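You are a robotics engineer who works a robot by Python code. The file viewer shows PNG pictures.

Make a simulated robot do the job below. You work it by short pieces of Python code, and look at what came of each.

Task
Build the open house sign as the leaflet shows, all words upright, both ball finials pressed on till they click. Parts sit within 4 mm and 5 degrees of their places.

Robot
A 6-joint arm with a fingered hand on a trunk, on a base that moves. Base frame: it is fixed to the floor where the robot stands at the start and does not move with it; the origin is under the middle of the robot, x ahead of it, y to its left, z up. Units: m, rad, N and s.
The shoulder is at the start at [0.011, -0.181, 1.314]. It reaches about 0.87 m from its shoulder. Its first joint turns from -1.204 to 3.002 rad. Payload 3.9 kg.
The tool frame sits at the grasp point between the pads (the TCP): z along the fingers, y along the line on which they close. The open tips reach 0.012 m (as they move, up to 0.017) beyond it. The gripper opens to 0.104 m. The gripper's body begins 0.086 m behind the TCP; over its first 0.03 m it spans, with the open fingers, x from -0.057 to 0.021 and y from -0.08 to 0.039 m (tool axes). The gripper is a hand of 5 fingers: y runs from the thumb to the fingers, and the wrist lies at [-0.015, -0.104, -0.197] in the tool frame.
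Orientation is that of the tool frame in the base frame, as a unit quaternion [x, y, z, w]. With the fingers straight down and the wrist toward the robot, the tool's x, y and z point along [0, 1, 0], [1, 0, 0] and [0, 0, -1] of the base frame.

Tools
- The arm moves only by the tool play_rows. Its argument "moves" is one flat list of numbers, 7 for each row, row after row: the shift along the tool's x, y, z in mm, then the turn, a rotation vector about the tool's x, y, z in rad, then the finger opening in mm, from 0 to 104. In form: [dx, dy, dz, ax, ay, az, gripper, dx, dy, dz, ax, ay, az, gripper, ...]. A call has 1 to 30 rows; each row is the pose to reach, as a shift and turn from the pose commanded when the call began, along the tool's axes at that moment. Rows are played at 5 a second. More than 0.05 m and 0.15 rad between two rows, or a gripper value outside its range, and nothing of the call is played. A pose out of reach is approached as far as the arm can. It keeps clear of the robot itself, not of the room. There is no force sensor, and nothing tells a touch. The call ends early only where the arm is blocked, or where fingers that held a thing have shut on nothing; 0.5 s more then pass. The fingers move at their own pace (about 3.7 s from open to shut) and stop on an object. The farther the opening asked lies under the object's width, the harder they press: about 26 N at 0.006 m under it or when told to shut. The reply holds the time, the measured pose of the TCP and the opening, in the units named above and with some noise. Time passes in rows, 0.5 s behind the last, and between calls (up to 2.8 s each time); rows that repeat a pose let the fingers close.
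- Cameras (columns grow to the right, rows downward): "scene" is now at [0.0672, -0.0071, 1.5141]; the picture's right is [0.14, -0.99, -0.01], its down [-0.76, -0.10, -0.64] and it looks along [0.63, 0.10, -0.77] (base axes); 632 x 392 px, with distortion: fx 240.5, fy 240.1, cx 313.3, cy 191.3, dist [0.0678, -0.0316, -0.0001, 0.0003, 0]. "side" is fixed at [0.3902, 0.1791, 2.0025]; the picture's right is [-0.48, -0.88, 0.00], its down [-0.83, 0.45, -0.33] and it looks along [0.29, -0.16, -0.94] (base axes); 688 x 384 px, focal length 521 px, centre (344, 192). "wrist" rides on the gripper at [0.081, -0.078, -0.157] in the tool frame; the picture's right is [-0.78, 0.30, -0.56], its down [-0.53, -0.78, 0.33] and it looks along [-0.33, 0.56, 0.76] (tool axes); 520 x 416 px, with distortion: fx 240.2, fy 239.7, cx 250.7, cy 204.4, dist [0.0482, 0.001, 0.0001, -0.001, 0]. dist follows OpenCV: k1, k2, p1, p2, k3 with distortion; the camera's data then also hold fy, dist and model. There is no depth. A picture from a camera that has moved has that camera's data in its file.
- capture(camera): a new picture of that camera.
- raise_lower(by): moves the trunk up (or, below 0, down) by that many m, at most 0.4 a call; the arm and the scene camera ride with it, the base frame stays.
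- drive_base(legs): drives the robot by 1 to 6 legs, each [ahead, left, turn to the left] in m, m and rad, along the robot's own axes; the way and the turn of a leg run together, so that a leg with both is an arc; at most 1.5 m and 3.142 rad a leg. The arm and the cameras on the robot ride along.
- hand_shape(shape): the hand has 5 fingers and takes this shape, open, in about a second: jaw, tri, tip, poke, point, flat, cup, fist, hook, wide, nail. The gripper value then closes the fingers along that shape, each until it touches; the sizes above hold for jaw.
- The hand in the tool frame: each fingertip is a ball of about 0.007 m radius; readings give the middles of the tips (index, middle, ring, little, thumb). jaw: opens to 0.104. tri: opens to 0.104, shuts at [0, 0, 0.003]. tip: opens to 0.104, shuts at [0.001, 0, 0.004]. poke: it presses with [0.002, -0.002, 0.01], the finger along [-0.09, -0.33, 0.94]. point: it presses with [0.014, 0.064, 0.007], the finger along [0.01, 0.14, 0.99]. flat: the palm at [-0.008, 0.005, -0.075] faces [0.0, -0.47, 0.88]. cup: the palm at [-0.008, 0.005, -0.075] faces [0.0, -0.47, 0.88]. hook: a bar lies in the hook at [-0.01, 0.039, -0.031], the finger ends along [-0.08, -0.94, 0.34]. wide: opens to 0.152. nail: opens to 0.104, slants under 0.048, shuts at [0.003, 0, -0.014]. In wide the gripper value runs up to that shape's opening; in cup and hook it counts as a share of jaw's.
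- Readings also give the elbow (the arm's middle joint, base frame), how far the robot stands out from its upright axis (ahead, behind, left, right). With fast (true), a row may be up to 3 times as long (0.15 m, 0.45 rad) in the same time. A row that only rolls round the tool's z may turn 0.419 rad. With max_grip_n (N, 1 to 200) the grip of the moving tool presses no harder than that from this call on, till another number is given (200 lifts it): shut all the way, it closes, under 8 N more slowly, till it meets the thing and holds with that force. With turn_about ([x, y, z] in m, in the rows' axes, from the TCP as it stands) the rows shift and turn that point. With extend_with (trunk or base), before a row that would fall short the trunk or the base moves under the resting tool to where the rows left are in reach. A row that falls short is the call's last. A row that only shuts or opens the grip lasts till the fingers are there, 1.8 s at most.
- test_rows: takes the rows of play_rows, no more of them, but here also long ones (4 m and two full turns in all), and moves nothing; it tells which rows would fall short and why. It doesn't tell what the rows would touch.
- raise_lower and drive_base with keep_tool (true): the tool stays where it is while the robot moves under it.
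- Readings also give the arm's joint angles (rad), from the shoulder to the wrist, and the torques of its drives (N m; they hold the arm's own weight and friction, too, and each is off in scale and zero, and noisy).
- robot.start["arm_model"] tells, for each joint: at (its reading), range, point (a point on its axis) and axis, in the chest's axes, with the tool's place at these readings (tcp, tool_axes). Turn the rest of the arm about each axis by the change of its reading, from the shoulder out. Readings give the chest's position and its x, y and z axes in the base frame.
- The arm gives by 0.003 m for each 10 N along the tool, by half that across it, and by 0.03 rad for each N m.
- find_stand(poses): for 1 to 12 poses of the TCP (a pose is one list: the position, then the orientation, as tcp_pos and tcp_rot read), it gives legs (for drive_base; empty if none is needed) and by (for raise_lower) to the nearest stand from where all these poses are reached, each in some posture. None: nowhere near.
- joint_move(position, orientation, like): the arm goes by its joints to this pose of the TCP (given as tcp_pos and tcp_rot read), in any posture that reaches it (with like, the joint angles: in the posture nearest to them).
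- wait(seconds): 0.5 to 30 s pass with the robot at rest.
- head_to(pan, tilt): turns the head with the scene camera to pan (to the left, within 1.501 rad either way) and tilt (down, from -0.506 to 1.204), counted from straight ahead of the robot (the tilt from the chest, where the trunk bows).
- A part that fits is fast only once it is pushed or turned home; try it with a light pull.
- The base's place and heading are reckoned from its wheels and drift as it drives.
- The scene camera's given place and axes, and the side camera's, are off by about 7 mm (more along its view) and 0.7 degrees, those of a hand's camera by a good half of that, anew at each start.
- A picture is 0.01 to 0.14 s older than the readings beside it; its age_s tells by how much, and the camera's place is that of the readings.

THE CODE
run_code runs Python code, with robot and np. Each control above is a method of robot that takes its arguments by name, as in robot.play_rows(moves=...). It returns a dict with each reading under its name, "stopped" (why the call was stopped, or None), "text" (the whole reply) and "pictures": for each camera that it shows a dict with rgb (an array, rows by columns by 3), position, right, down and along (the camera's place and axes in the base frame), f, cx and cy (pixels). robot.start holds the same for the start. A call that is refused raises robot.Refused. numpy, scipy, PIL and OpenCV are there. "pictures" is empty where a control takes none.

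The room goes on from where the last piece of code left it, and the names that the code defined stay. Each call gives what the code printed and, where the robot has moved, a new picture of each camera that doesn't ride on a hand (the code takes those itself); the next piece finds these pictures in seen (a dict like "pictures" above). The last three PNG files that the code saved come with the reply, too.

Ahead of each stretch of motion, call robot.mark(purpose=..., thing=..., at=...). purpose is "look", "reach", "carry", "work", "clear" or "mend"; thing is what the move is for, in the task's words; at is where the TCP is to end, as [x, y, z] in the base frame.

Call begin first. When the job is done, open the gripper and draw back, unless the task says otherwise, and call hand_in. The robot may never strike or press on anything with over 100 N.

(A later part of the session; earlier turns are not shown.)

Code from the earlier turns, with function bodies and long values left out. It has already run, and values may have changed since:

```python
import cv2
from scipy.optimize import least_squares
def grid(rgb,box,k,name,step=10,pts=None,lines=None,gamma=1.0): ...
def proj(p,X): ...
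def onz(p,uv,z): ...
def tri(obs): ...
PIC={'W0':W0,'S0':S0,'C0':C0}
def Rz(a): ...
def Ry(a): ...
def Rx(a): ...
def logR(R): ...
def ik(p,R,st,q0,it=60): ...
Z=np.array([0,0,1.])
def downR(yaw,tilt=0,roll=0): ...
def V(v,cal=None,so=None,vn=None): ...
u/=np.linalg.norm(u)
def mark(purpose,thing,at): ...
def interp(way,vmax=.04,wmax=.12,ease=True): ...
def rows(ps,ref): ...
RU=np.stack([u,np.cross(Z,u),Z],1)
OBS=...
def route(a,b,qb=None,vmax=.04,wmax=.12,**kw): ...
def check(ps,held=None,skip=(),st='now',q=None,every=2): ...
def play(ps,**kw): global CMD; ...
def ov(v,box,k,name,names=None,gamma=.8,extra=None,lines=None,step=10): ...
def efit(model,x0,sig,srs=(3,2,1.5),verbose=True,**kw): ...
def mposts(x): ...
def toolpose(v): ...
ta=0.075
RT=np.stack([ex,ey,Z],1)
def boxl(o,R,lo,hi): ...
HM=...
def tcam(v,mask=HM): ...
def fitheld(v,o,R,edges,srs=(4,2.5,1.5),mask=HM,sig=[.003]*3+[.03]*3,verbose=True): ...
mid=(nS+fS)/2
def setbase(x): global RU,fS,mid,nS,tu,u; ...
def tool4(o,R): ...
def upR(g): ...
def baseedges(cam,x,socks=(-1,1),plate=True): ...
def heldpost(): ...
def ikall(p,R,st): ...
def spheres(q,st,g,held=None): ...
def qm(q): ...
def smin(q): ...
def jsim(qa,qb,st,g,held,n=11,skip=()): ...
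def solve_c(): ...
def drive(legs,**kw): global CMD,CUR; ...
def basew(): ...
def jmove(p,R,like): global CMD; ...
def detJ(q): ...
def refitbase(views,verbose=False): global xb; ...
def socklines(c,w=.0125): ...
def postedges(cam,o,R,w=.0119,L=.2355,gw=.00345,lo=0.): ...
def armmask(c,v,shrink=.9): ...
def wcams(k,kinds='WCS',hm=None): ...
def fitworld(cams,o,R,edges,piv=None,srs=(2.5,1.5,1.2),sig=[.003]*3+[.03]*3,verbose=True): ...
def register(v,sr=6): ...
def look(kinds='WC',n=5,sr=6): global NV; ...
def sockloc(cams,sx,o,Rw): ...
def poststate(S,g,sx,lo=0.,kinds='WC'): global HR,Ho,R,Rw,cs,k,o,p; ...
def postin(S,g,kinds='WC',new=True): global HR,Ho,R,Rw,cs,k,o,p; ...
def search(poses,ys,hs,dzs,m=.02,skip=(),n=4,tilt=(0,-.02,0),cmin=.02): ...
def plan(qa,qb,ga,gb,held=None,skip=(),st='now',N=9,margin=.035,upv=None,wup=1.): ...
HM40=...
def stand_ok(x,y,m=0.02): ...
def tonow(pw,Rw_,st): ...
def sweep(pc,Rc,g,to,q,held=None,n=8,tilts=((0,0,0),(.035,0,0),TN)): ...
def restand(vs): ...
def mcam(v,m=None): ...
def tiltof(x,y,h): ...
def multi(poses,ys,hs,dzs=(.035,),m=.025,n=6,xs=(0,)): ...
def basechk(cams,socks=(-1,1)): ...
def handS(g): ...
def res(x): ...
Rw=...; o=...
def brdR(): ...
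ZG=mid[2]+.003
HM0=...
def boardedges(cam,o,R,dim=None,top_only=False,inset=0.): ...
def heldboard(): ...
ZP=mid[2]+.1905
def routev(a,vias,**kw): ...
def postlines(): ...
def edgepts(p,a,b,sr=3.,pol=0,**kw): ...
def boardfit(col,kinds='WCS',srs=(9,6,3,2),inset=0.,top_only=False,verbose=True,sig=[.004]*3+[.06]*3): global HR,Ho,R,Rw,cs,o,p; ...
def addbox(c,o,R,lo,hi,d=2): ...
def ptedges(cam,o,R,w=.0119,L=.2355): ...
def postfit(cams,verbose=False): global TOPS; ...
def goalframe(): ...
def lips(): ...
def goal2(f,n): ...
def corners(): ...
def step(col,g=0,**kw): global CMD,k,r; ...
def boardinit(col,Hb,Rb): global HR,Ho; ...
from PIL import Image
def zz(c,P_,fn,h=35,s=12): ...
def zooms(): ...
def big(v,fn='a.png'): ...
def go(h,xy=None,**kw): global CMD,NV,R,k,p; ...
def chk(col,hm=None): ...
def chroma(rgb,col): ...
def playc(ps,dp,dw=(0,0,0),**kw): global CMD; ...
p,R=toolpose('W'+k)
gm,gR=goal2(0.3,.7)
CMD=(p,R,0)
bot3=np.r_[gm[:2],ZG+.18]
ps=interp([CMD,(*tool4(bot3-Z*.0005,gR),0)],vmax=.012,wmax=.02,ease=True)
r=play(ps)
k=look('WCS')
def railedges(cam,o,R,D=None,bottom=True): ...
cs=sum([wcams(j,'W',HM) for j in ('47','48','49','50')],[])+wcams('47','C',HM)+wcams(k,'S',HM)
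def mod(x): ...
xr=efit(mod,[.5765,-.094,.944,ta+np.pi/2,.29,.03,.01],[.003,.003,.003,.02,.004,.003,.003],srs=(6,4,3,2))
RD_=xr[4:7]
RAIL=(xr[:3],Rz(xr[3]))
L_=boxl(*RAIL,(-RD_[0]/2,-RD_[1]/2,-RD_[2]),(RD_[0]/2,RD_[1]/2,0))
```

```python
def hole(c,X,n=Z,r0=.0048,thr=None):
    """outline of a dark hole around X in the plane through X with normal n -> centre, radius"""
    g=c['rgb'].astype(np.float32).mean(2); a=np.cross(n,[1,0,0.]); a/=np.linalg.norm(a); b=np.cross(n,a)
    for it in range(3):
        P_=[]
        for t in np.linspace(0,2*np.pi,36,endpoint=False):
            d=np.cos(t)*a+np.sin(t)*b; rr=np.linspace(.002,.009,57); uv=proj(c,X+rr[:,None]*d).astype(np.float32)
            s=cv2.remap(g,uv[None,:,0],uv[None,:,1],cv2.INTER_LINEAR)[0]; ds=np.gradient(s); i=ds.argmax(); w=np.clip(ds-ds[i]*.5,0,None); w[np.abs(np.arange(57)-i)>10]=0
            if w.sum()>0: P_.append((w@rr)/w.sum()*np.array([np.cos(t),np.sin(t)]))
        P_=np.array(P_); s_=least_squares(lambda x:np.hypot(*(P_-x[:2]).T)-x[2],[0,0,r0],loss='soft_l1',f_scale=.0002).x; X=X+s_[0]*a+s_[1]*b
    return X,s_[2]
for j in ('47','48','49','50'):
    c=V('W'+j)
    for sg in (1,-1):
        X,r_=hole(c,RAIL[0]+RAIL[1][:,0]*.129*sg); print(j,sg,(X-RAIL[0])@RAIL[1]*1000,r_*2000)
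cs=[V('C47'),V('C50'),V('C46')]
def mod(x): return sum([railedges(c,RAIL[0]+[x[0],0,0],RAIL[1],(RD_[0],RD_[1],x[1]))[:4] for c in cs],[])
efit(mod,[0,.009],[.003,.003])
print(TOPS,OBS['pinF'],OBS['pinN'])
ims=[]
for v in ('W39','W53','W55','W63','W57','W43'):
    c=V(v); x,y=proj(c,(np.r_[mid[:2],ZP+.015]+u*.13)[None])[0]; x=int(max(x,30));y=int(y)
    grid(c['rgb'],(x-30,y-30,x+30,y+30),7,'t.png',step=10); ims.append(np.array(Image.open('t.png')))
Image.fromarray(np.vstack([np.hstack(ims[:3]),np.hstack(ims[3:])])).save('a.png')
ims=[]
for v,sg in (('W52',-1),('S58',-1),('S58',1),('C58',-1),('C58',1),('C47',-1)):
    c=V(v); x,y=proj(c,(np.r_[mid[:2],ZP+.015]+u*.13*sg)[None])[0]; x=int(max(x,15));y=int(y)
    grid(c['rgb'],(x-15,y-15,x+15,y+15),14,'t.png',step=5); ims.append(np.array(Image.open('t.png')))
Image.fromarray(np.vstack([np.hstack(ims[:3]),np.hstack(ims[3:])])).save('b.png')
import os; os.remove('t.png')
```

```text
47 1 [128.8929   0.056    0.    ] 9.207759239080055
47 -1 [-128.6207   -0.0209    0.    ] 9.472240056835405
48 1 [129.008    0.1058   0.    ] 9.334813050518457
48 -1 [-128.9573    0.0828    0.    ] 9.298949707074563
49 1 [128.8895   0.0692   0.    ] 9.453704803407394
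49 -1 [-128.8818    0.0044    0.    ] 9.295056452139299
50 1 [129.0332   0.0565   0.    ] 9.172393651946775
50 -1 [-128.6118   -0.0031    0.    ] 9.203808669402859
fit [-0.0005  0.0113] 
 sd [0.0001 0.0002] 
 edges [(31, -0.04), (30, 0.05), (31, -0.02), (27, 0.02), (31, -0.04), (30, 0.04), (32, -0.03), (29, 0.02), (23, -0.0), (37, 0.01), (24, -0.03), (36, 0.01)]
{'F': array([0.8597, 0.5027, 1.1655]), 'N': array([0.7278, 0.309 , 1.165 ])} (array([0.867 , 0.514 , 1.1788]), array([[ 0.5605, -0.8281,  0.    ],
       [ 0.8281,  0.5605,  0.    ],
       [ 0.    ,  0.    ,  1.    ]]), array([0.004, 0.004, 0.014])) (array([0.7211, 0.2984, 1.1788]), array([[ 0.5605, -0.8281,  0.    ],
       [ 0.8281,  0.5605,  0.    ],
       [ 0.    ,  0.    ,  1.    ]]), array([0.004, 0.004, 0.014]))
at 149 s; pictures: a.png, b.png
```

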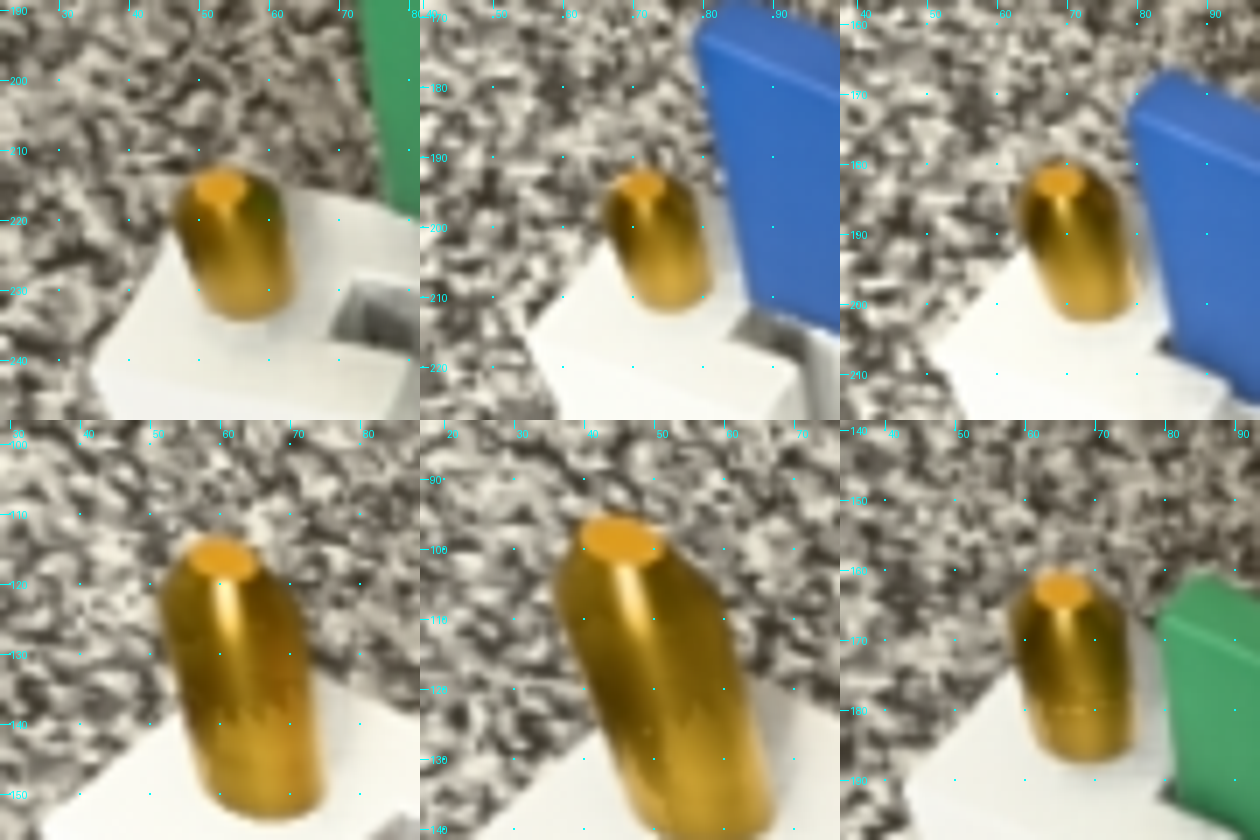

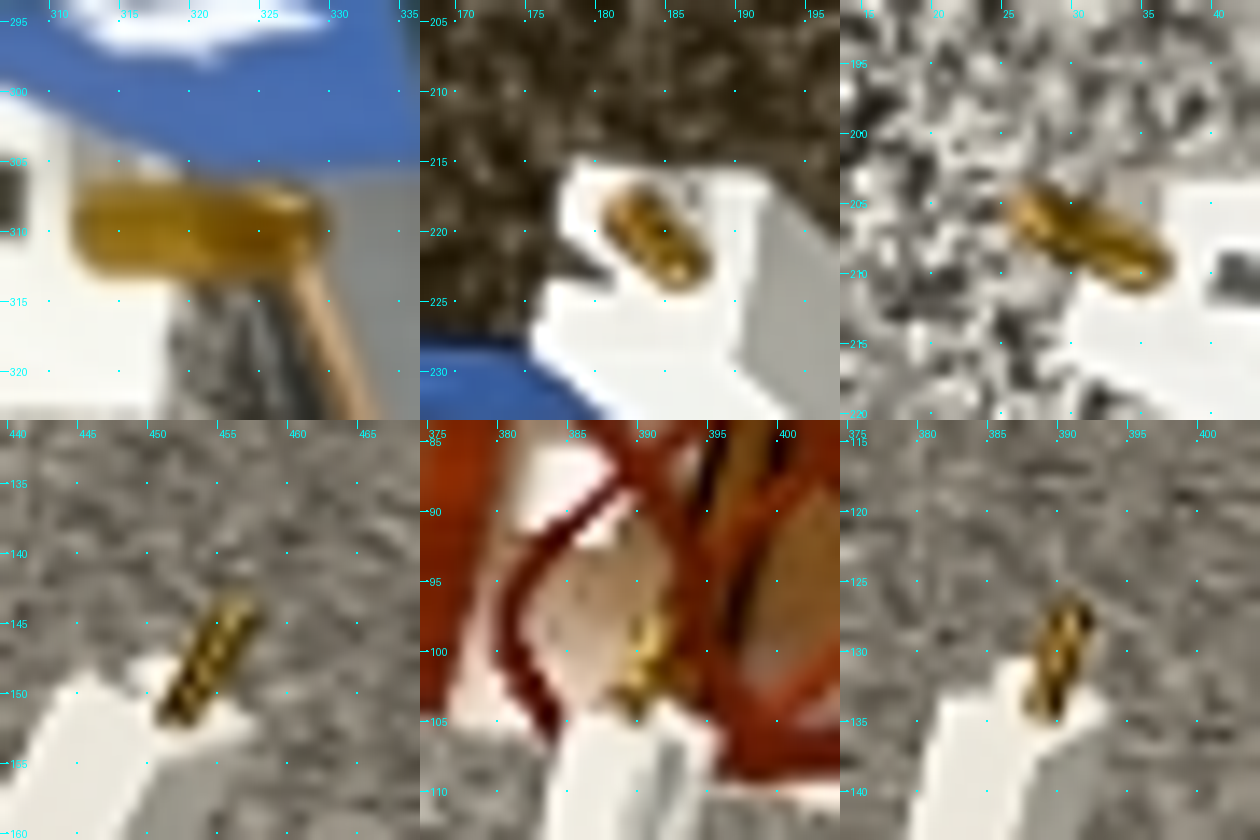

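```python
XF,e=tri([(V('W39'),(53,215.3)),(V('W53'),(71.2,194.1)),(V('W55'),(67.9,182.3)),(V('W63'),(60,116.3)),(V('W57'),(45.1,98.7)),(V('W43'),(65.2,162.9)),(V('S58'),(26.3,205.4))]); print((XF-np.r_[mid[:2],ZP])@RU*1000,e)
XN,e=tri([(V('W52'),(329,309.6)),(V('S58'),(181.8,218.3)),(V('C58'),(456.9,143.3)),(V('C47'),(391.2,126.4))]); print((XN-np.r_[mid[:2],ZP])@RU*1000,e)
print((onz(V('S58'),np.array([[186.4,222.6],[35.4,209.6]]),ZP)-np.r_[mid[:2],ZP])@RU*1000)
print((onz(V('W52'),np.array([[313.9,309.9]]),ZP)-np.r_[mid[:2],ZP])@RU*1000)
RD_=np.array([.29,.03,.0115])
b=basew()
for ty,rx in ((8,0),(4,0),(0,0)):
  Rt=downR(ta)@Ry(np.radians(ty))@Rx(np.radians(rx)); Rs=Rz(-.04)@gR@RAIL[1].T@Rt
  for h in (0,3,6,9,12,23,26,29,33,38):
    st=(b[0],b[1],np.radians(h),.035,tiltof(b[0],b[1],np.radians(h))); s=f'{ty} {h} {np.round(st[4][:2],3)}'
    for n,p_,R_,q0 in ((('pick',RAIL[0]-Z*.002,Rt,0),('+70',RAIL[0]+Z*.07,Rt,0),('+100',RAIL[0]+Z*.1,Rt,0)) if h<20 else (('top',np.r_[mid[:2],ZP+.06],Rs,1),('low',np.r_[mid[:2],ZP+.01],Rs,1))):
        q,e,_=ik(p_,R_,st,[[.4,.9,0,1.5,.95,-1.05,0],[1.25,-.2,0,.8,-.6,-1.62,1.05]][q0])
        s+=f' | {n} e{e*1000:.0f} s{smin(q):.3f} q2 {q[1]:.2f} q4 {q[3]:.2f}'
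    print(s)
```

```text
[128.2129   0.9149  25.7539] [array([0. , 0.2]), array([-0.3,  0. ]), array([0.6, 0.1]), array([-0.2, -0.3]), array([-0.4, -0.5]), array([-0.4, -0. ]), array([ 0.2, -0.1])]
[-129.6151    0.603    25.3625] [array([ 0. , -0.1]), array([-0.1,  0.1]), array([-0.1,  0.1]), array([ 0.1, -0.1])]
[[-129.8551    0.6678    0.    ]
 [ 128.3251    0.3921    0.    ]]
[[-129.7381    0.2218    0.    ]]
8 0 [ 0.032 -0.015] | pick e0 s0.105 q2 0.66 q4 1.63 | +70 e0 s0.087 q2 0.76 q4 1.76 | +100 e0 s0.080 q2 0.79 q4 1.80
8 3 [ 0.033 -0.013] | pick e0 s0.093 q2 0.78 q4 1.69 | +70 e0 s0.070 q2 0.92 q4 1.82 | +100 e0 s0.061 q2 0.98 q4 1.86
8 6 [ 0.034 -0.011] | pick e0 s0.077 q2 0.92 q4 1.74 | +70 e0 s0.043 q2 1.15 q4 1.87 | +100 e0 s0.026 q2 1.28 q4 1.91
8 9 [ 0.035 -0.01 ] | pick e0 s0.055 q2 1.09 q4 1.78 | +70 e42 s0.005 q2 1.45 q4 1.92 | +100 e64 s0.008 q2 1.55 q4 1.96
8 12 [ 0.035 -0.008] | pick e1 s0.000 q2 1.48 q4 1.80 | +70 e98 s0.004 q2 1.53 q4 1.95 | +100 e121 s0.013 q2 1.61 q4 2.01
8 23 [ 0.031 -0.009] | top e0 s0.073 q2 -0.21 q4 0.74 | low e0 s0.077 q2 -0.21 q4 0.78
8 26 [ 0.028 -0.014] | top e0 s0.079 q2 -0.15 q4 0.81 | low e0 s0.083 q2 -0.15 q4 0.84
8 29 [ 0.024 -0.019] | top e0 s0.084 q2 -0.08 q4 0.85 | low e0 s0.088 q2 -0.08 q4 0.89
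8 33 [ 0.019 -0.027] | top e0 s0.090 q2 0.02 q4 0.92 | low e0 s0.093 q2 0.02 q4 0.95
8 38 [ 0.004 -0.027] | top e0 s0.104 q2 0.16 q4 1.10 | low e0 s0.107 q2 0.16 q4 1.13
4 0 [ 0.032 -0.015] | pick e0 s0.108 q2 0.63 q4 1.66 | +70 e0 s0.089 q2 0.72 q4 1.79 | +100 e0 s0.082 q2 0.75 q4 1.83
4 3 [ 0.033 -0.013] | pick e0 s0.096 q2 0.74 q4 1.71 | +70 e0 s0.071 q2 0.88 q4 1.85 | +100 e0 s0.063 q2 0.93 q4 1.89
4 6 [ 0.034 -0.011] | pick e0 s0.080 q2 0.88 q4 1.76 | +70 e0 s0.046 q2 1.10 q4 1.90 | +100 e0 s0.031 q2 1.22 q4 1.94
4 9 [ 0.035 -0.01 ] | pick e0 s0.057 q2 1.05 q4 1.81 | +70 e27 s0.008 q2 1.40 q4 1.94 | +100 e58 s0.005 q2 1.51 q4 2.00
4 12 [ 0.035 -0.008] | pick e0 s0.011 q2 1.37 q4 1.83 | +70 e108 s0.006 q2 1.52 q4 2.00 | +100 e125 s0.016 q2 1.60 q4 2.05
4 23 [ 0.031 -0.009] | top e0 s0.059 q2 -0.22 q4 0.61 | low e0 s0.064 q2 -0.22 q4 0.65
4 26 [ 0.028 -0.014] | top e0 s0.066 q2 -0.15 q4 0.68 | low e0 s0.071 q2 -0.15 q4 0.72
4 29 [ 0.024 -0.019] | top e0 s0.072 q2 -0.08 q4 0.74 | low e0 s0.076 q2 -0.08 q4 0.78
4 33 [ 0.019 -0.027] | top e0 s0.079 q2 0.01 q4 0.81 | low e0 s0.082 q2 0.01 q4 0.85
4 38 [ 0.004 -0.027] | top e0 s0.096 q2 0.15 q4 1.01 | low e0 s0.099 q2 0.15 q4 1.04
0 0 [ 0.032 -0.015] | pick e0 s0.110 q2 0.59 q4 1.68 | +70 e0 s0.090 q2 0.68 q4 1.81 | +100 e0 s0.083 q2 0.71 q4 1.85
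0 3 [ 0.033 -0.013] | pick e0 s0.098 q2 0.70 q4 1.74 | +70 e0 s0.073 q2 0.83 q4 1.87 | +100 e0 s0.065 q2 0.88 q4 1.91
0 6 [ 0.034 -0.011] | pick e0 s0.082 q2 0.84 q4 1.79 | +70 e0 s0.050 q2 1.04 q4 1.92 | +100 e0 s0.036 q2 1.15 q4 1.96
0 9 [ 0.035 -0.01 ] | pick e0 s0.061 q2 1.01 q4 1.83 | +70 e14 s0.011 q2 1.35 q4 1.96 | +100 e52 s0.025 q2 1.24 q4 2.01
0 12 [ 0.035 -0.008] | pick e0 s0.021 q2 1.28 q4 1.86 | +70 e111 s0.008 q2 1.51 q4 2.03 | +100 e124 s0.017 q2 1.60 q4 2.08
0 23 [ 0.031 -0.009] | top e0 s0.040 q2 -0.22 q4 0.43 | low e0 s0.047 q2 -0.22 q4 0.49
0 26 [ 0.028 -0.014] | top e0 s0.050 q2 -0.15 q4 0.53 | low e0 s0.056 q2 -0.15 q4 0.58
0 29 [ 0.024 -0.019] | top e0 s0.057 q2 -0.09 q4 0.60 | low e0 s0.062 q2 -0.09 q4 0.65
0 33 [ 0.019 -0.027] | top e0 s0.066 q2 0.01 q4 0.69 | low e0 s0.070 q2 0.01 q4 0.73
0 38 [ 0.004 -0.027] | top e0 s0.087 q2 0.14 q4 0.91 | low e0 s0.090 q2 0.14 q4 0.94
at 149 s; pictures: none, as the robot has not moved
```

```python
PIN={'F':XF,'N':XN}
CMD=(p,R,0); up1=p+Z*.04
mark('clear','red board',up1)
r=play([(p+Z*.001,R,0),(p+Z*.001,R,18),(p+Z*.008,R,22),(p+Z*.023,R,26),(up1,R,30)])
k=look('WCS'); p,R=toolpose('W'+k); CMD=(p,R,30); big('W'+k)
OBS['sgr']=(np.r_[mid[:2],ZG+.09],RU,np.array([.12,.003,.09]))
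b=basew(); stB=(b[0],b[1],np.radians(2.5),.035,tiltof(b[0],b[1],np.radians(2.5)))
Rg=downR(xr[3]-np.pi/2)@Ry(np.radians(4))
gRl=RAIL[0]-Z*.0055-Rg@np.array([0,-.0005,.004]); print(gRl)
pc,Rc=tonow(gRl+Z*.105,Rg,stB); print(pc)
ps=route(CMD,(pc,Rc,44),qb=[.4,.9,0,1.7,.95,-1.3,0],N=12,margin=.06); q=check(ps); print(robot.test_rows(moves=rows(ps,CMD))['text'])
sweep(pc,Rc,44,stB[:3],q,tilts=(stB[4],))
```

```text
stopped None | t 151.4 tcp [0.7936, 0.4044, 1.184] [0.891, 0.45, 0.063, -0.008] grip 0.0279 
 q [1.187, -0.197, 0.0, 0.703, -0.688, -1.536, 1.145] tau [29.82, -2.33, 0.37, 5.69, -1.04, 0.29, -0.2] 
 base [0.091, 0.3387, 0.418] trunk [-0.451, 0.006] chest [0.0438, 0.292, 1.3512]
 err vs cmd mm [ 3.0654 -0.9475 -1.4793] rot [ 0.0005  0.0036 -0.0027] []
{"joints allow a turn about the tool's z of": [0.524, -2.269]}
W64 218 VN [-0.0009  0.0024 -0.0018  0.002  -0.002   0.0008]
C64 127 VN [-0.0006  0.0002 -0.0001  0.0007 -0.0014 -0.0007]
[ 0.578  -0.0948  0.9431]
[0.7036 0.1091 1.0481]
0 [0.802 0.399 1.194] [ 1.15 -0.18  0.83 -0.66 -1.56  1.1 ] err 0.0000 clear 0.025 sgr 4
2 [0.828 0.343 1.215] [ 1.06 -0.03  1.11 -0.43 -1.53  1.  ] err 0.0000 clear 0.057 sgr 4
4 [0.831 0.271 1.19 ] [ 0.87  0.17  1.38 -0.11 -1.46  0.84] err 0.0001 clear 0.060 pinN 10
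6 [0.81  0.215 1.148] [ 0.68  0.37  1.56  0.19 -1.41  0.67] err 0.0000 clear 0.073 postN 7
8 [0.78  0.175 1.111] [ 0.52  0.55  1.67  0.43 -1.37  0.5 ] err 0.0000 clear 0.101 ball2 17
10 [0.746 0.142 1.079] [ 0.37  0.71  1.74  0.65 -1.34  0.34] err 0.0000 clear 0.120 yel 4
12 [0.712 0.115 1.053] [ 0.25  0.85  1.79  0.84 -1.31  0.2 ] err 0.0000 clear 0.075 yel 4
13 [0.704 0.109 1.048] [ 0.22  0.88  1.8   0.88 -1.3   0.17] err 0.0000 clear 0.066 yel 4
every row is in reach
fingertips at the last pose, as now bent (base frame): [[0.715, 0.121, 1.046], [0.724, 0.106, 1.045], [0.706, 0.075, 1.103], [0.71, 0.064, 1.109], [0.68, 0.094, 1.046]]
[0.095 0.343] [0.704 0.109 1.048] | e0 q2 0.84 q6 -1.34 0.066 yel
[0.095 0.343] [0.69  0.077 1.048] | e0 q2 0.85 q6 -1.34 0.052 yel
[0.095 0.343] [0.676 0.046 1.048] | e0 q2 0.85 q6 -1.34 0.053 yel
[0.095 0.343] [0.659 0.016 1.048] | e0 q2 0.86 q6 -1.34 0.047 yel
[0.095 0.343] [ 0.641 -0.013  1.048] | e0 q2 0.87 q6 -1.33 0.047 yel
[0.095 0.343] [ 0.621 -0.042  1.048] | e0 q2 0.88 q6 -1.33 0.053 yel
[0.095 0.343] [ 0.6   -0.069  1.048] | e0 q2 0.89 q6 -1.32 0.067 yel
[0.095 0.343] [ 0.578 -0.095  1.048] | e0 q2 0.90 q6 -1.32 0.086 yel
at 151 s; pictures: scene, side, a.png
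```

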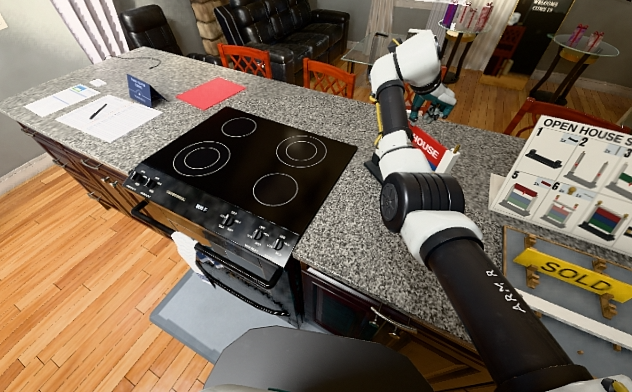

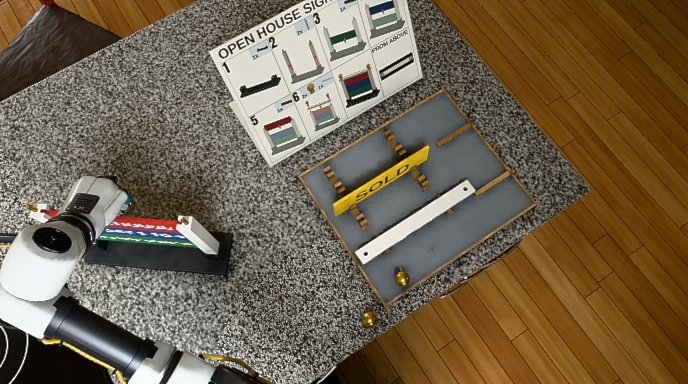

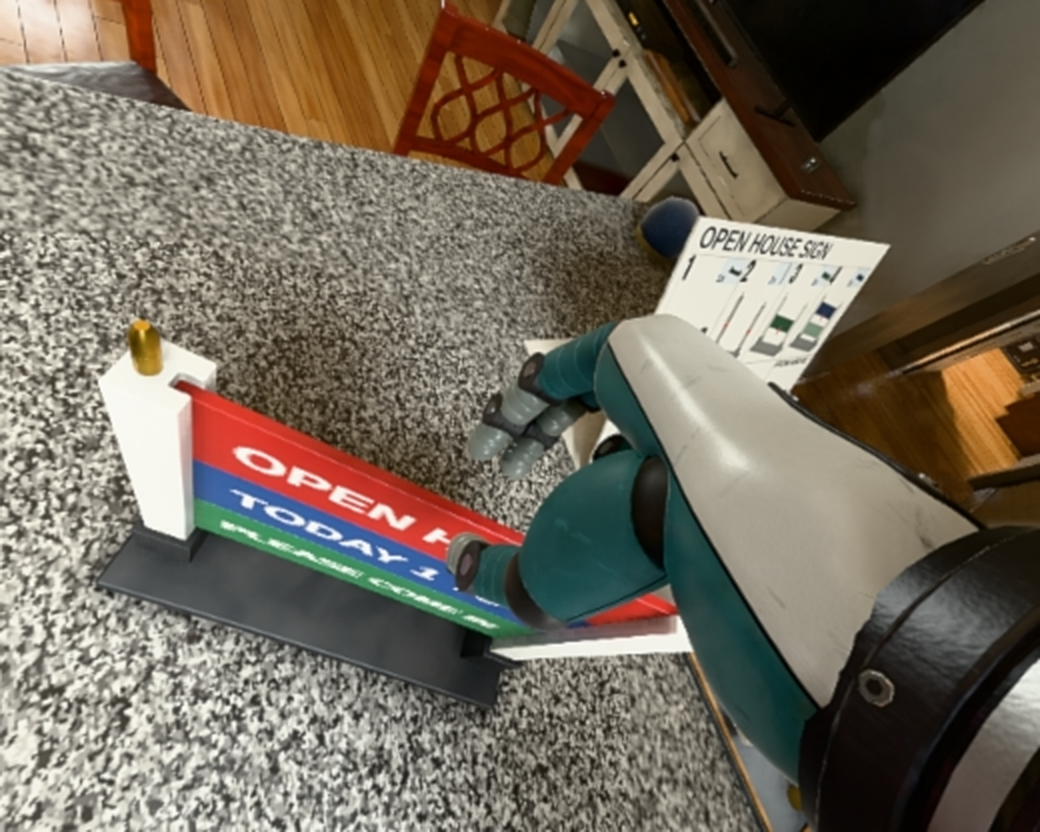

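```python
mark('reach','cap rail',gRl)
r=play(ps); k=look('WCS'); kSign=k
go(2.5); big('W'+k); print((p-gRl)*1000,logR(R@Rg.T))
grid(PIC['C'+kSign]['rgb'],(350,90,480,250),6,'b.png',step=0)
cs=wcams(kSign,'CS',HM)
for c in cs: c['img']=chroma(c['rgb'],'red')
og,Rgw=fitworld(cs,bot3,gR,lambda c,o,R:boardedges(c,o,R,inset=.012),piv=bot3,srs=(3,2,2),sig=[.004,.004,.004]+[.01,.03,.03],verbose=False)
print('red',(og-bot3)@gR*1000,logR(Rgw@gR.T)@gR)
```

```text
stopped None | t 154.7 tcp [0.7019, 0.1023, 1.055] [0.534, 0.845, 0.028, -0.024] grip 0.0418 
 q [0.241, 0.871, 0.0, 1.782, 0.873, -1.302, 0.159] tau [15.44, 11.12, 0.3, 3.96, -0.6, 0.53, -0.18] 
 base [0.091, 0.3387, 0.418] trunk [-0.451, 0.006] chest [0.0437, 0.2876, 1.3517]
 err vs cmd mm [ 0.8021 -4.5406  6.6106] rot [ 0.0093 -0.0193 -0.0023] []
{"joints allow a turn about the tool's z of": [1.571, -1.396]}
W65 206 VN [-0.001  -0.0005 -0.0014  0.0019  0.0016  0.0022]
C65 215 VN [-0.0006 -0.     -0.      0.0004 -0.0014 -0.0008]
stopped None | t 156.9 tcp [0.5735, -0.1, 1.0498] [0.681, 0.731, 0.028, -0.025] grip 0.042 
 q [0.202, 0.883, 0.0, 1.866, 0.852, -1.325, 0.227] tau [15.23, 10.67, 0.47, 3.92, -0.82, 0.49, -0.22] 
 base [0.0934, 0.3416, 0.05] trunk [-0.451, 0.006] chest [0.0393, 0.2917, 1.3498]
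 chest z axis [-0.0158, -0.0357, 0.9992]
W66 22 (array([ 0.0022, -0.0033]), np.float64(0.9327501654624939))
C66 202 (array([ 0.0005, -0.0015]), np.float64(0.8388784825801849))
stand 8 [ 0.0018  0.0076 -0.      0.0011  0.0005 -0.0046] {'W66': (22, array([-0.0004,  0.0003, -0.0002,  0.0014, -0.0023,  0.0007])), 'C66': (201, array([ 0.0002, -0.0004,  0.0002,  0.0004,  0.0008, -0.0008]))} [0.0952 0.3492 0.0454]
tool [ 0.5747 -0.0953  1.0488]
[ -3.2519  -0.4677 105.756 ] [ 0.0082 -0.0066 -0.0032]
red [ 0.0042 -0.3426  1.3827] [0.0167 0.0031 0.0001]
at 157 s; pictures: scene, side, a.png, b.png
```

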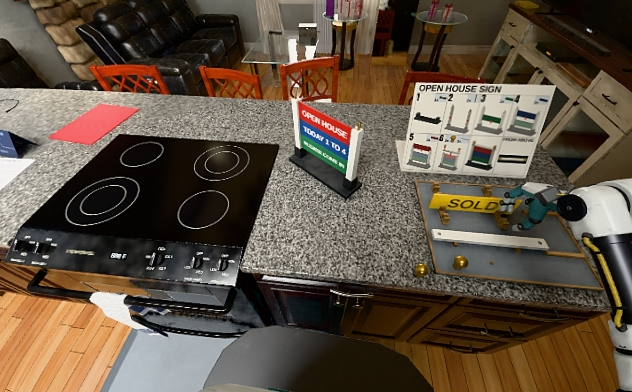

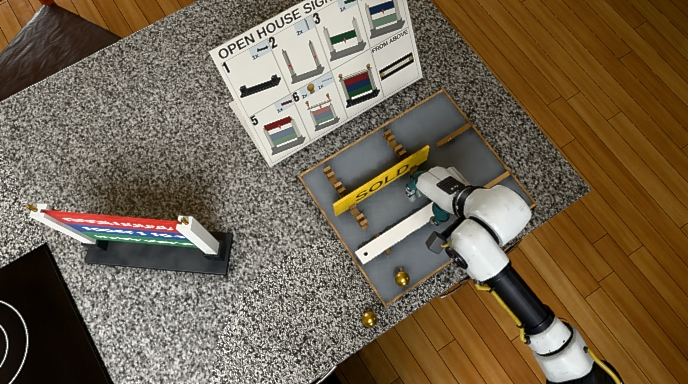

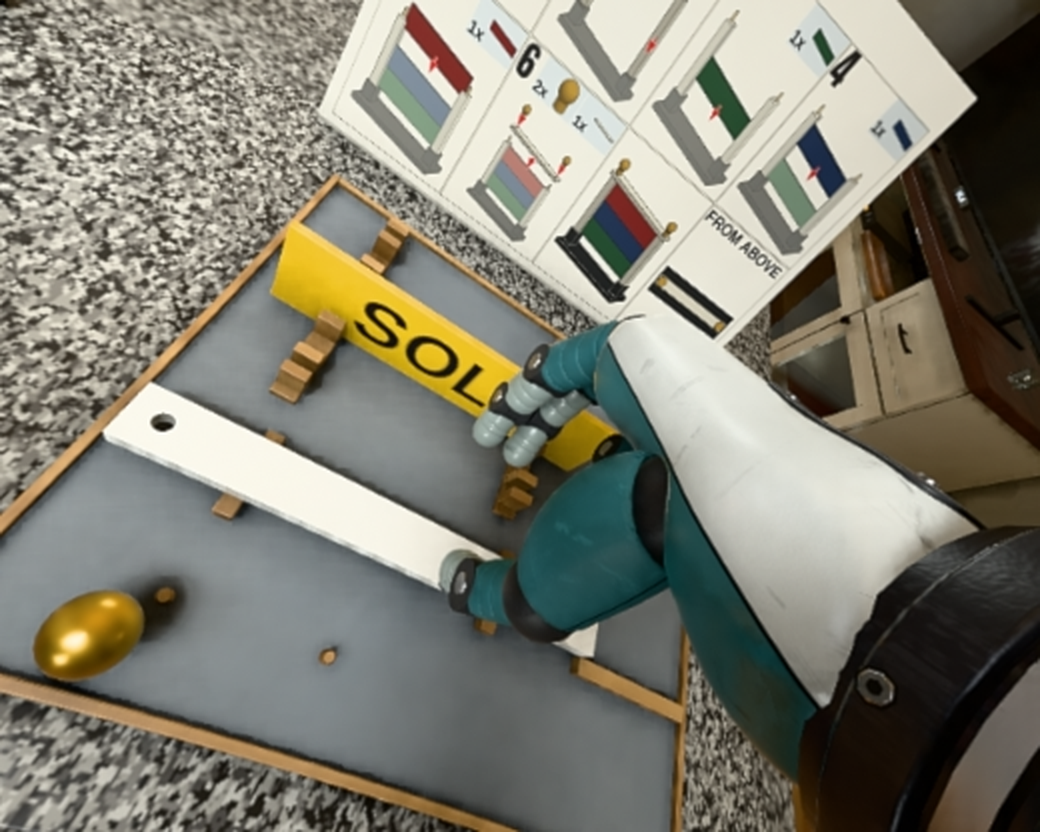

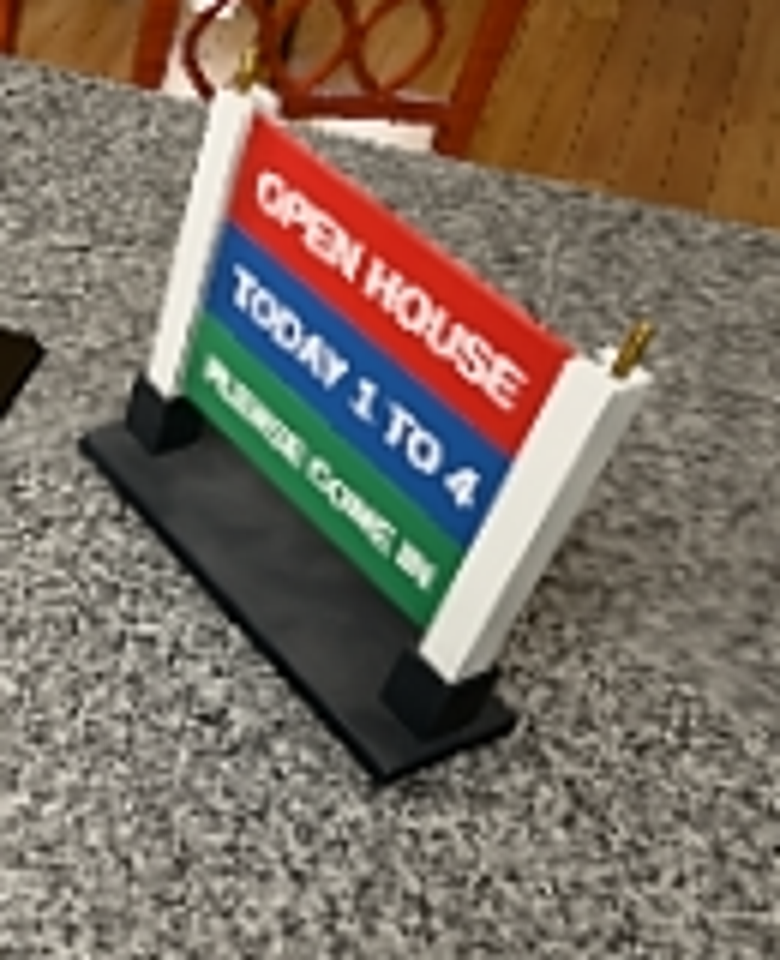

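```python
HMR=cv2.dilate((HM|HM40|HM0).astype(np.uint8),np.ones((7,7),np.uint8))>0
ps=interp([CMD,(gRl+Z*.03,Rg,44)],vmax=.028); r=play(ps); print(r['fingertips'])
k=look('WCS'); p,R=toolpose('W'+k); print((p-CMD[0])@RT*1000,logR(R@Rg.T))
def railchk(j):
    cs=wcams(j,'W',HMR)
    x=efit(lambda x:railedges(cs[0],RAIL[0]+x[:3],Rz(x[3])@RAIL[1],(.29,.0302,x[4])),[0,0,0,0,.0115],[.003,.003,.002,.02,.002],srs=(6,3,2)); return x
x1=railchk('66'); x=railchk(k)
L_=boxl(RAIL[0]+x[:3],Rz(x[3])@RAIL[1],(-.145,-.015,-x[4]),(.145,.015,0))
ov('W'+k,(20,140,350,350),3,'a.png',names=[],lines=L_,gamma=1.5,step=0)
```

```text
stopped None | t 158.7 tcp [0.5776, -0.0997, 0.9736] [0.68, 0.732, 0.021, -0.025] grip 0.042 
 q [0.161, 0.744, 0.0, 1.737, 0.74, -1.227, 0.099] tau [15.58, 9.68, 0.46, 5.09, -0.69, 0.46, -0.17] 
 base [0.0934, 0.3417, 0.05] trunk [-0.451, 0.006] chest [0.0395, 0.2918, 1.3498]
 err vs cmd mm [-0.2128 -0.4933 -0.159 ] rot [-0.0037  0.0034 -0.0016] []
{"joints allow a turn about the tool's z of": [2.094, -1.571]}
[[0.0093, 0.0284, 0.0041], [-0.0074, 0.0278, 0.0044], [-0.0257, -0.0075, -0.0543], [-0.0361, -0.0083, -0.0628], [-0.0001, -0.0301, 0.0032]]
W67 8 VN [ 0.0001 -0.      0.0001  0.0005  0.0004 -0.0003]
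C67 211 VN [ 0.0003 -0.0004  0.0004  0.0004  0.0007 -0.0009]
[-0.483  -1.118   0.5684] [-0.0054  0.0025  0.0007]
fit [ 0.0003  0.0001 -0.0005  0.0003  0.0114] 
 sd [0.0001 0.0001 0.0003 0.0006 0.0003] 
 edges [(7, 0.01), (60, -0.01), (17, -0.01), (60, -0.0), (4, 0.0), (13, -0.01)]
fit [-0.0001  0.0001 -0.0004 -0.0008  0.0109] 
 sd [0.0007 0.0007 0.0017 0.0004 0.001 ] 
 edges [(2, -0.02), (60, 0.01), (18, -0.01), (59, 0.01), None, (18, -0.0)]
at 159 s; pictures: scene, side, a.png
```

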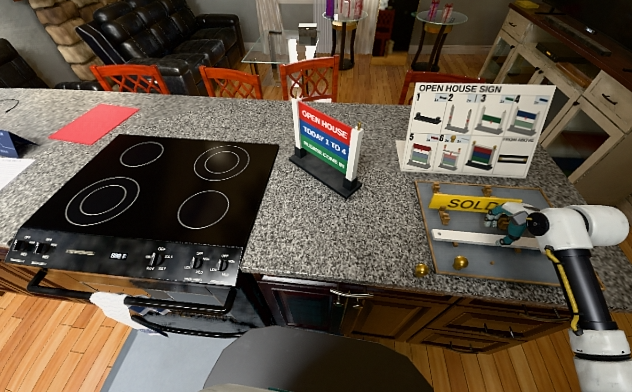

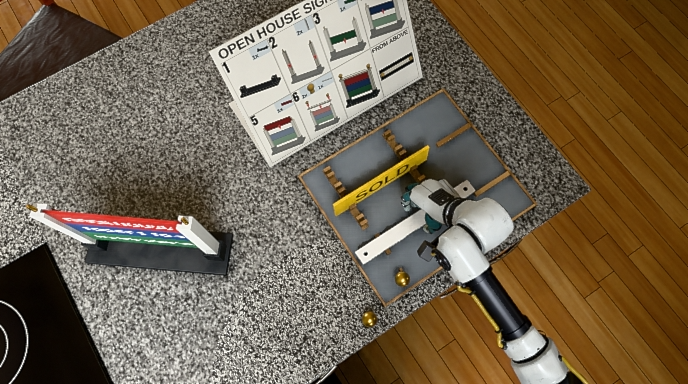

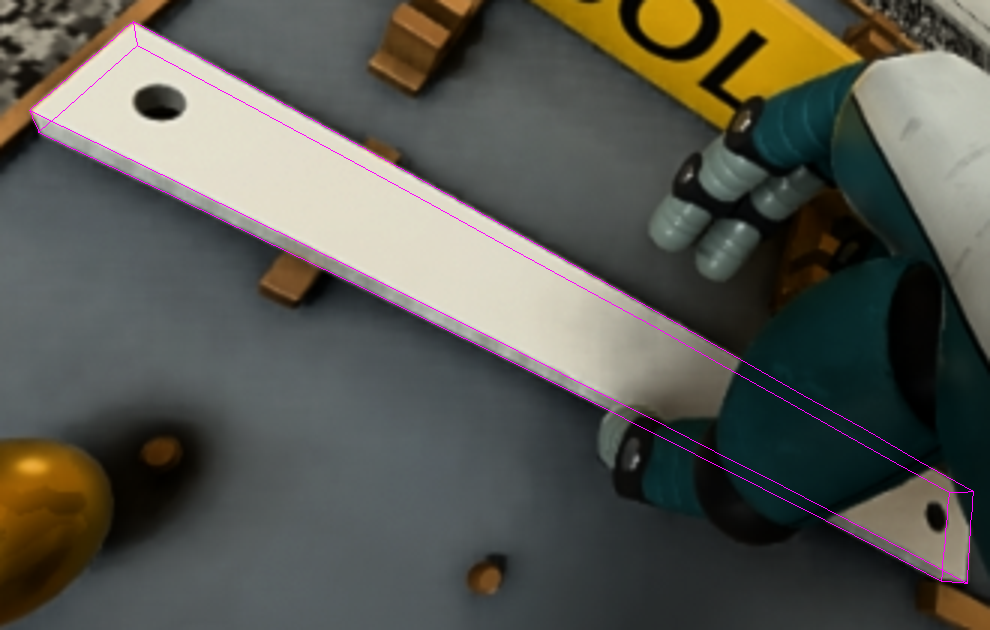

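```python
RD_=np.array([.29,.0302,.0115]); RAIL=(RAIL[0]+np.array([.0001,.0001,-.0004]),RAIL[1])
gRl=RAIL[0]-Z*.0066-Rg@np.array([0,-.0009,.0038])
CMD=(p,R,44)
ps=[(gRl+Z*.022,Rg,44),(gRl+Z*.01,Rg,44),(gRl+Z*.002,Rg,44),(gRl,Rg,44),(gRl,Rg,0)]
r=play(ps,max_grip_n=8); print([r['fingertips'][i] for i in (0,1,4)])
k=look('WCS'); p,R=toolpose('W'+k); print((p-gRl)@RT*1000); x=railchk(k)
Ho,HR=R.T@(RAIL[0]+x[:3]-p),R.T@Rz(x[3])@RAIL[1]; print(Ho); big('W'+k)
print('tips below top',[round(float((HR.T@(np.array(r['fingertips'][i])-Ho))[2]*1000),1) for i in (0,1,4)])
```

```text
stopped None | t 162.0 tcp [0.578, -0.0979, 0.941] [0.683, 0.73, 0.022, -0.027] grip 0.0246 
 q [0.147, 0.689, 0.0, 1.674, 0.702, -1.171, 0.059] tau [13.21, 9.51, 0.44, 5.19, -0.64, 0.37, -0.13] 
 base [0.0934, 0.3417, 0.05] trunk [-0.451, 0.006] chest [0.0395, 0.2919, 1.3499]
 err vs cmd mm [-0.3176  1.197  -1.0577] rot [ 0.0004  0.0052 -0.0087] []
{"joints allow a turn about the tool's z of": [2.793, -1.396]}
[[0.0082, 0.0175, 0.0039], [-0.0085, 0.018, 0.0039], [0.0, -0.0225, 0.0026]]
W68 few matches 3
C68 212 VN [ 0.0004 -0.0005  0.0005  0.0003  0.0007 -0.0009]
[-0.3293 -0.6319  0.2941]
fit [-0.0013 -0.0005 -0.0006 -0.0058  0.0112] 
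 sd [0.0009 0.0008 0.0016 0.0004 0.001 ] 
 edges [None, (51, -0.0), (15, -0.01), (55, 0.0), None, (21, -0.01)]
[ 0.0006 -0.0019 -0.0019]
tips below top [-5.3, -6.5, -4.4]
at 162 s; pictures: scene, side, a.png
```

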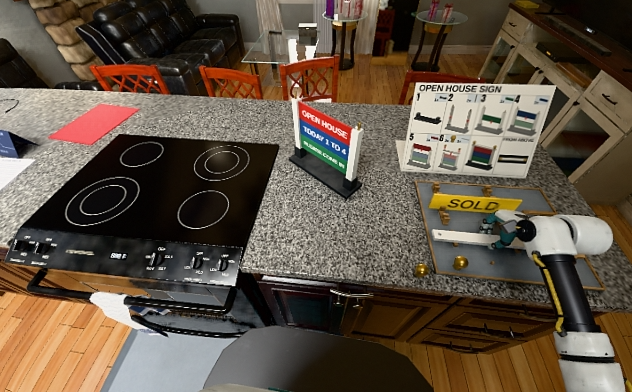

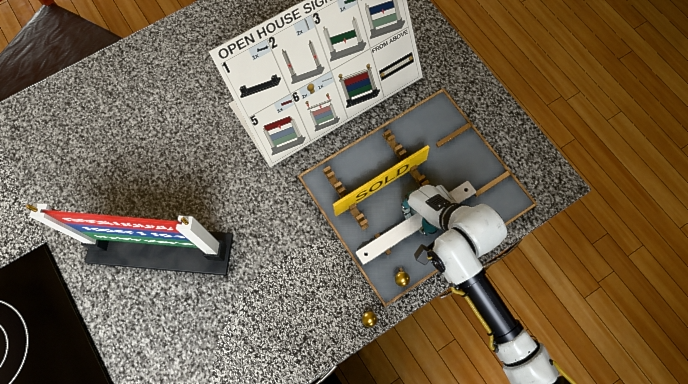

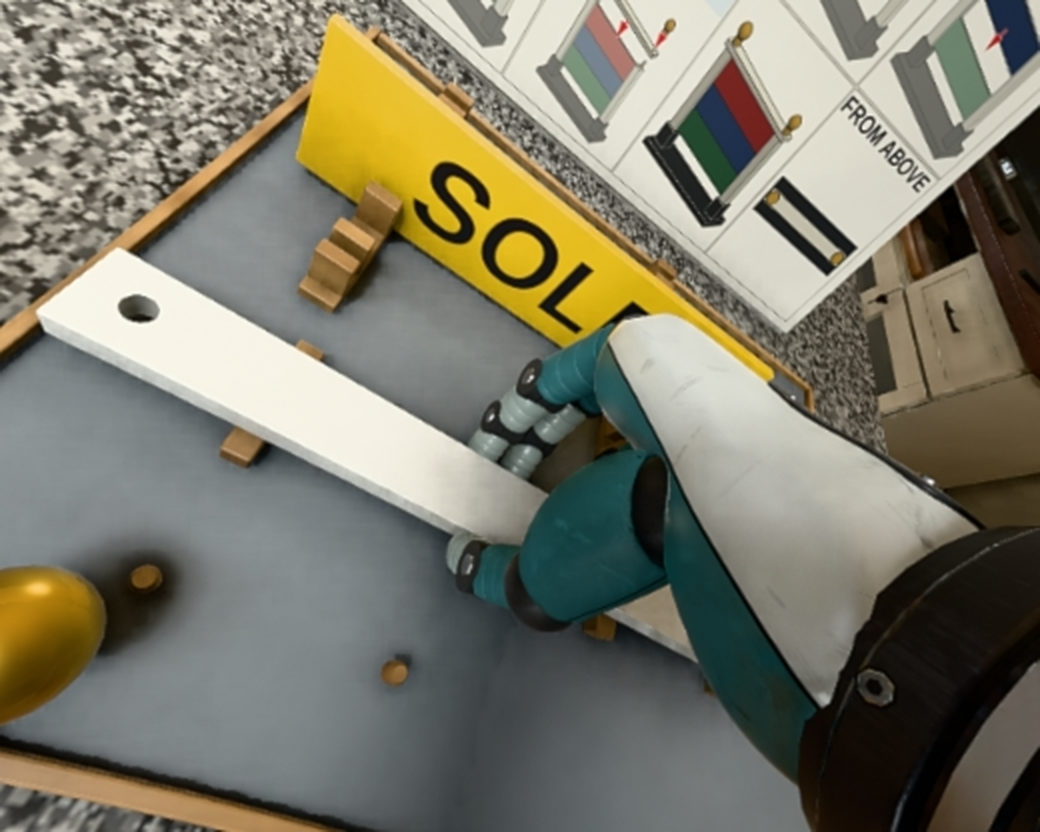

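```python
OBS.pop('rail'); HoL,HRL=Ho.copy(),HR.copy()
pm=(PIN['F']+PIN['N'])/2; d=PIN['F']-PIN['N']; rR=Rz(np.arctan2(d[1],d[0])); rm=np.r_[pm[:2],ZP+RD_[2]]
mark('carry','cap rail',tool4(rm,rR)[0])
CMD=(p,R,0)
r=play([(p+Z*z,R,0) for z in (.005,.015,.032,.056,.08,.095)]); print([r['fingertips'][i] for i in (0,1,4)])
def white(rgb):
    a=rgb.astype(np.float32); return a.min(2)
def railfit(kinds='WCS',srs=(8,5,3,2),verbose=False,sig=[.003,.003,.002,.05,.05,.06]):
    global Ho,HR,cs,o,Rw,p,R
    p,R=toolpose('W'+k); cs=wcams(k,kinds,HMR)
    for c in cs: c['img']=white(c['rgb'])
    o,Rw=fitworld(cs,R@Ho+p,R@HR,railedges,piv=p,srs=srs,sig=sig,verbose=verbose)
    h2,R2=R.T@(o-p),R.T@Rw; print('in-hand change',(h2-Ho)*1000,logR(R2@HR.T)); Ho,HR=h2,R2
    print('tool err',(p-CMD[0])@RU*1000,logR(R@CMD[1].T)@RU)
    print('hole mouths from pin tips: far',(o+Rw@[.1289,0,-RD_[2]]-PIN['F'])@RU*1000,'near',(o+Rw@[-.1289,0,-RD_[2]]-PIN['N'])@RU*1000,'rot',logR(Rw@rR.T)@rR)
def railshow(fn='a.png'): ov('W'+k,(0,80,400,380),3,fn,names=[],lines=boxl(o,Rw,(-.145,-.015,-RD_[2]),(.145,.015,0)),gamma=1.2,step=0)
def heldrail(): return np.array([np.r_[Ho+HR@np.array([a,0,-.006]),.017] for a in np.linspace(-.135,.135,11)])
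k=look('WCS'); railfit(verbose=True); railshow()
```

```text
stopped None | t 164.3 tcp [0.5783, -0.0989, 1.0348] [0.68, 0.733, 0.023, -0.025] grip 0.0239 
 q [0.209, 0.836, 0.0, 1.834, 0.817, -1.33, 0.19] tau [14.94, 11.38, 0.47, 4.85, -0.67, 0.63, -0.08] 
 base [0.0934, 0.3417, 0.05] trunk [-0.451, 0.006] chest [0.0397, 0.2917, 1.3498]
 err vs cmd mm [ 0.3021  0.7514 -2.5531] rot [-0.0006 -0.004   0.0065] []
{"joints allow a turn about the tool's z of": [1.745, -1.396]}
[[0.0089, 0.0186, 0.0043], [-0.0085, 0.018, 0.0039], [0.0, -0.0227, 0.0036]]
W69 16 VN [ 0.0008  0.0011 -0.0001  0.0011  0.0003  0.0004]
C69 203 VN [ 0.0003 -0.0006  0.0002  0.0002  0.0007 -0.0007]
fit [-0.0002  0.0003 -0.0002  0.002  -0.0186  0.0051] 
 sd [0.0001 0.0001 0.0002 0.0026 0.0116 0.0009] 
 edges [None, (51, -0.02), (15, 0.07), (55, 0.02), None, (21, 0.02), (1, -0.19), (25, -0.01), (18, -0.11), (30, -0.09), None, (3, -0.06), (9, -0.02), (30, -0.0), (3, -0.26), (34, -0.08), (6, -0.14), (6, -0.05)]
in-hand change [ 0.2799 -0.2032  0.2396] [-0.0183  0.0007 -0.0064]
tool err [ 0.5945  0.218  -2.156 ] [-0.0028 -0.0028  0.0057]
hole mouths from pin tips: far [-563.5181  -21.023  -166.204 ] near [-507.628  -180.9668 -166.1027] rot [-0.0214 -0.0087  0.6696]
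at 164 s; pictures: scene, side, a.png
```

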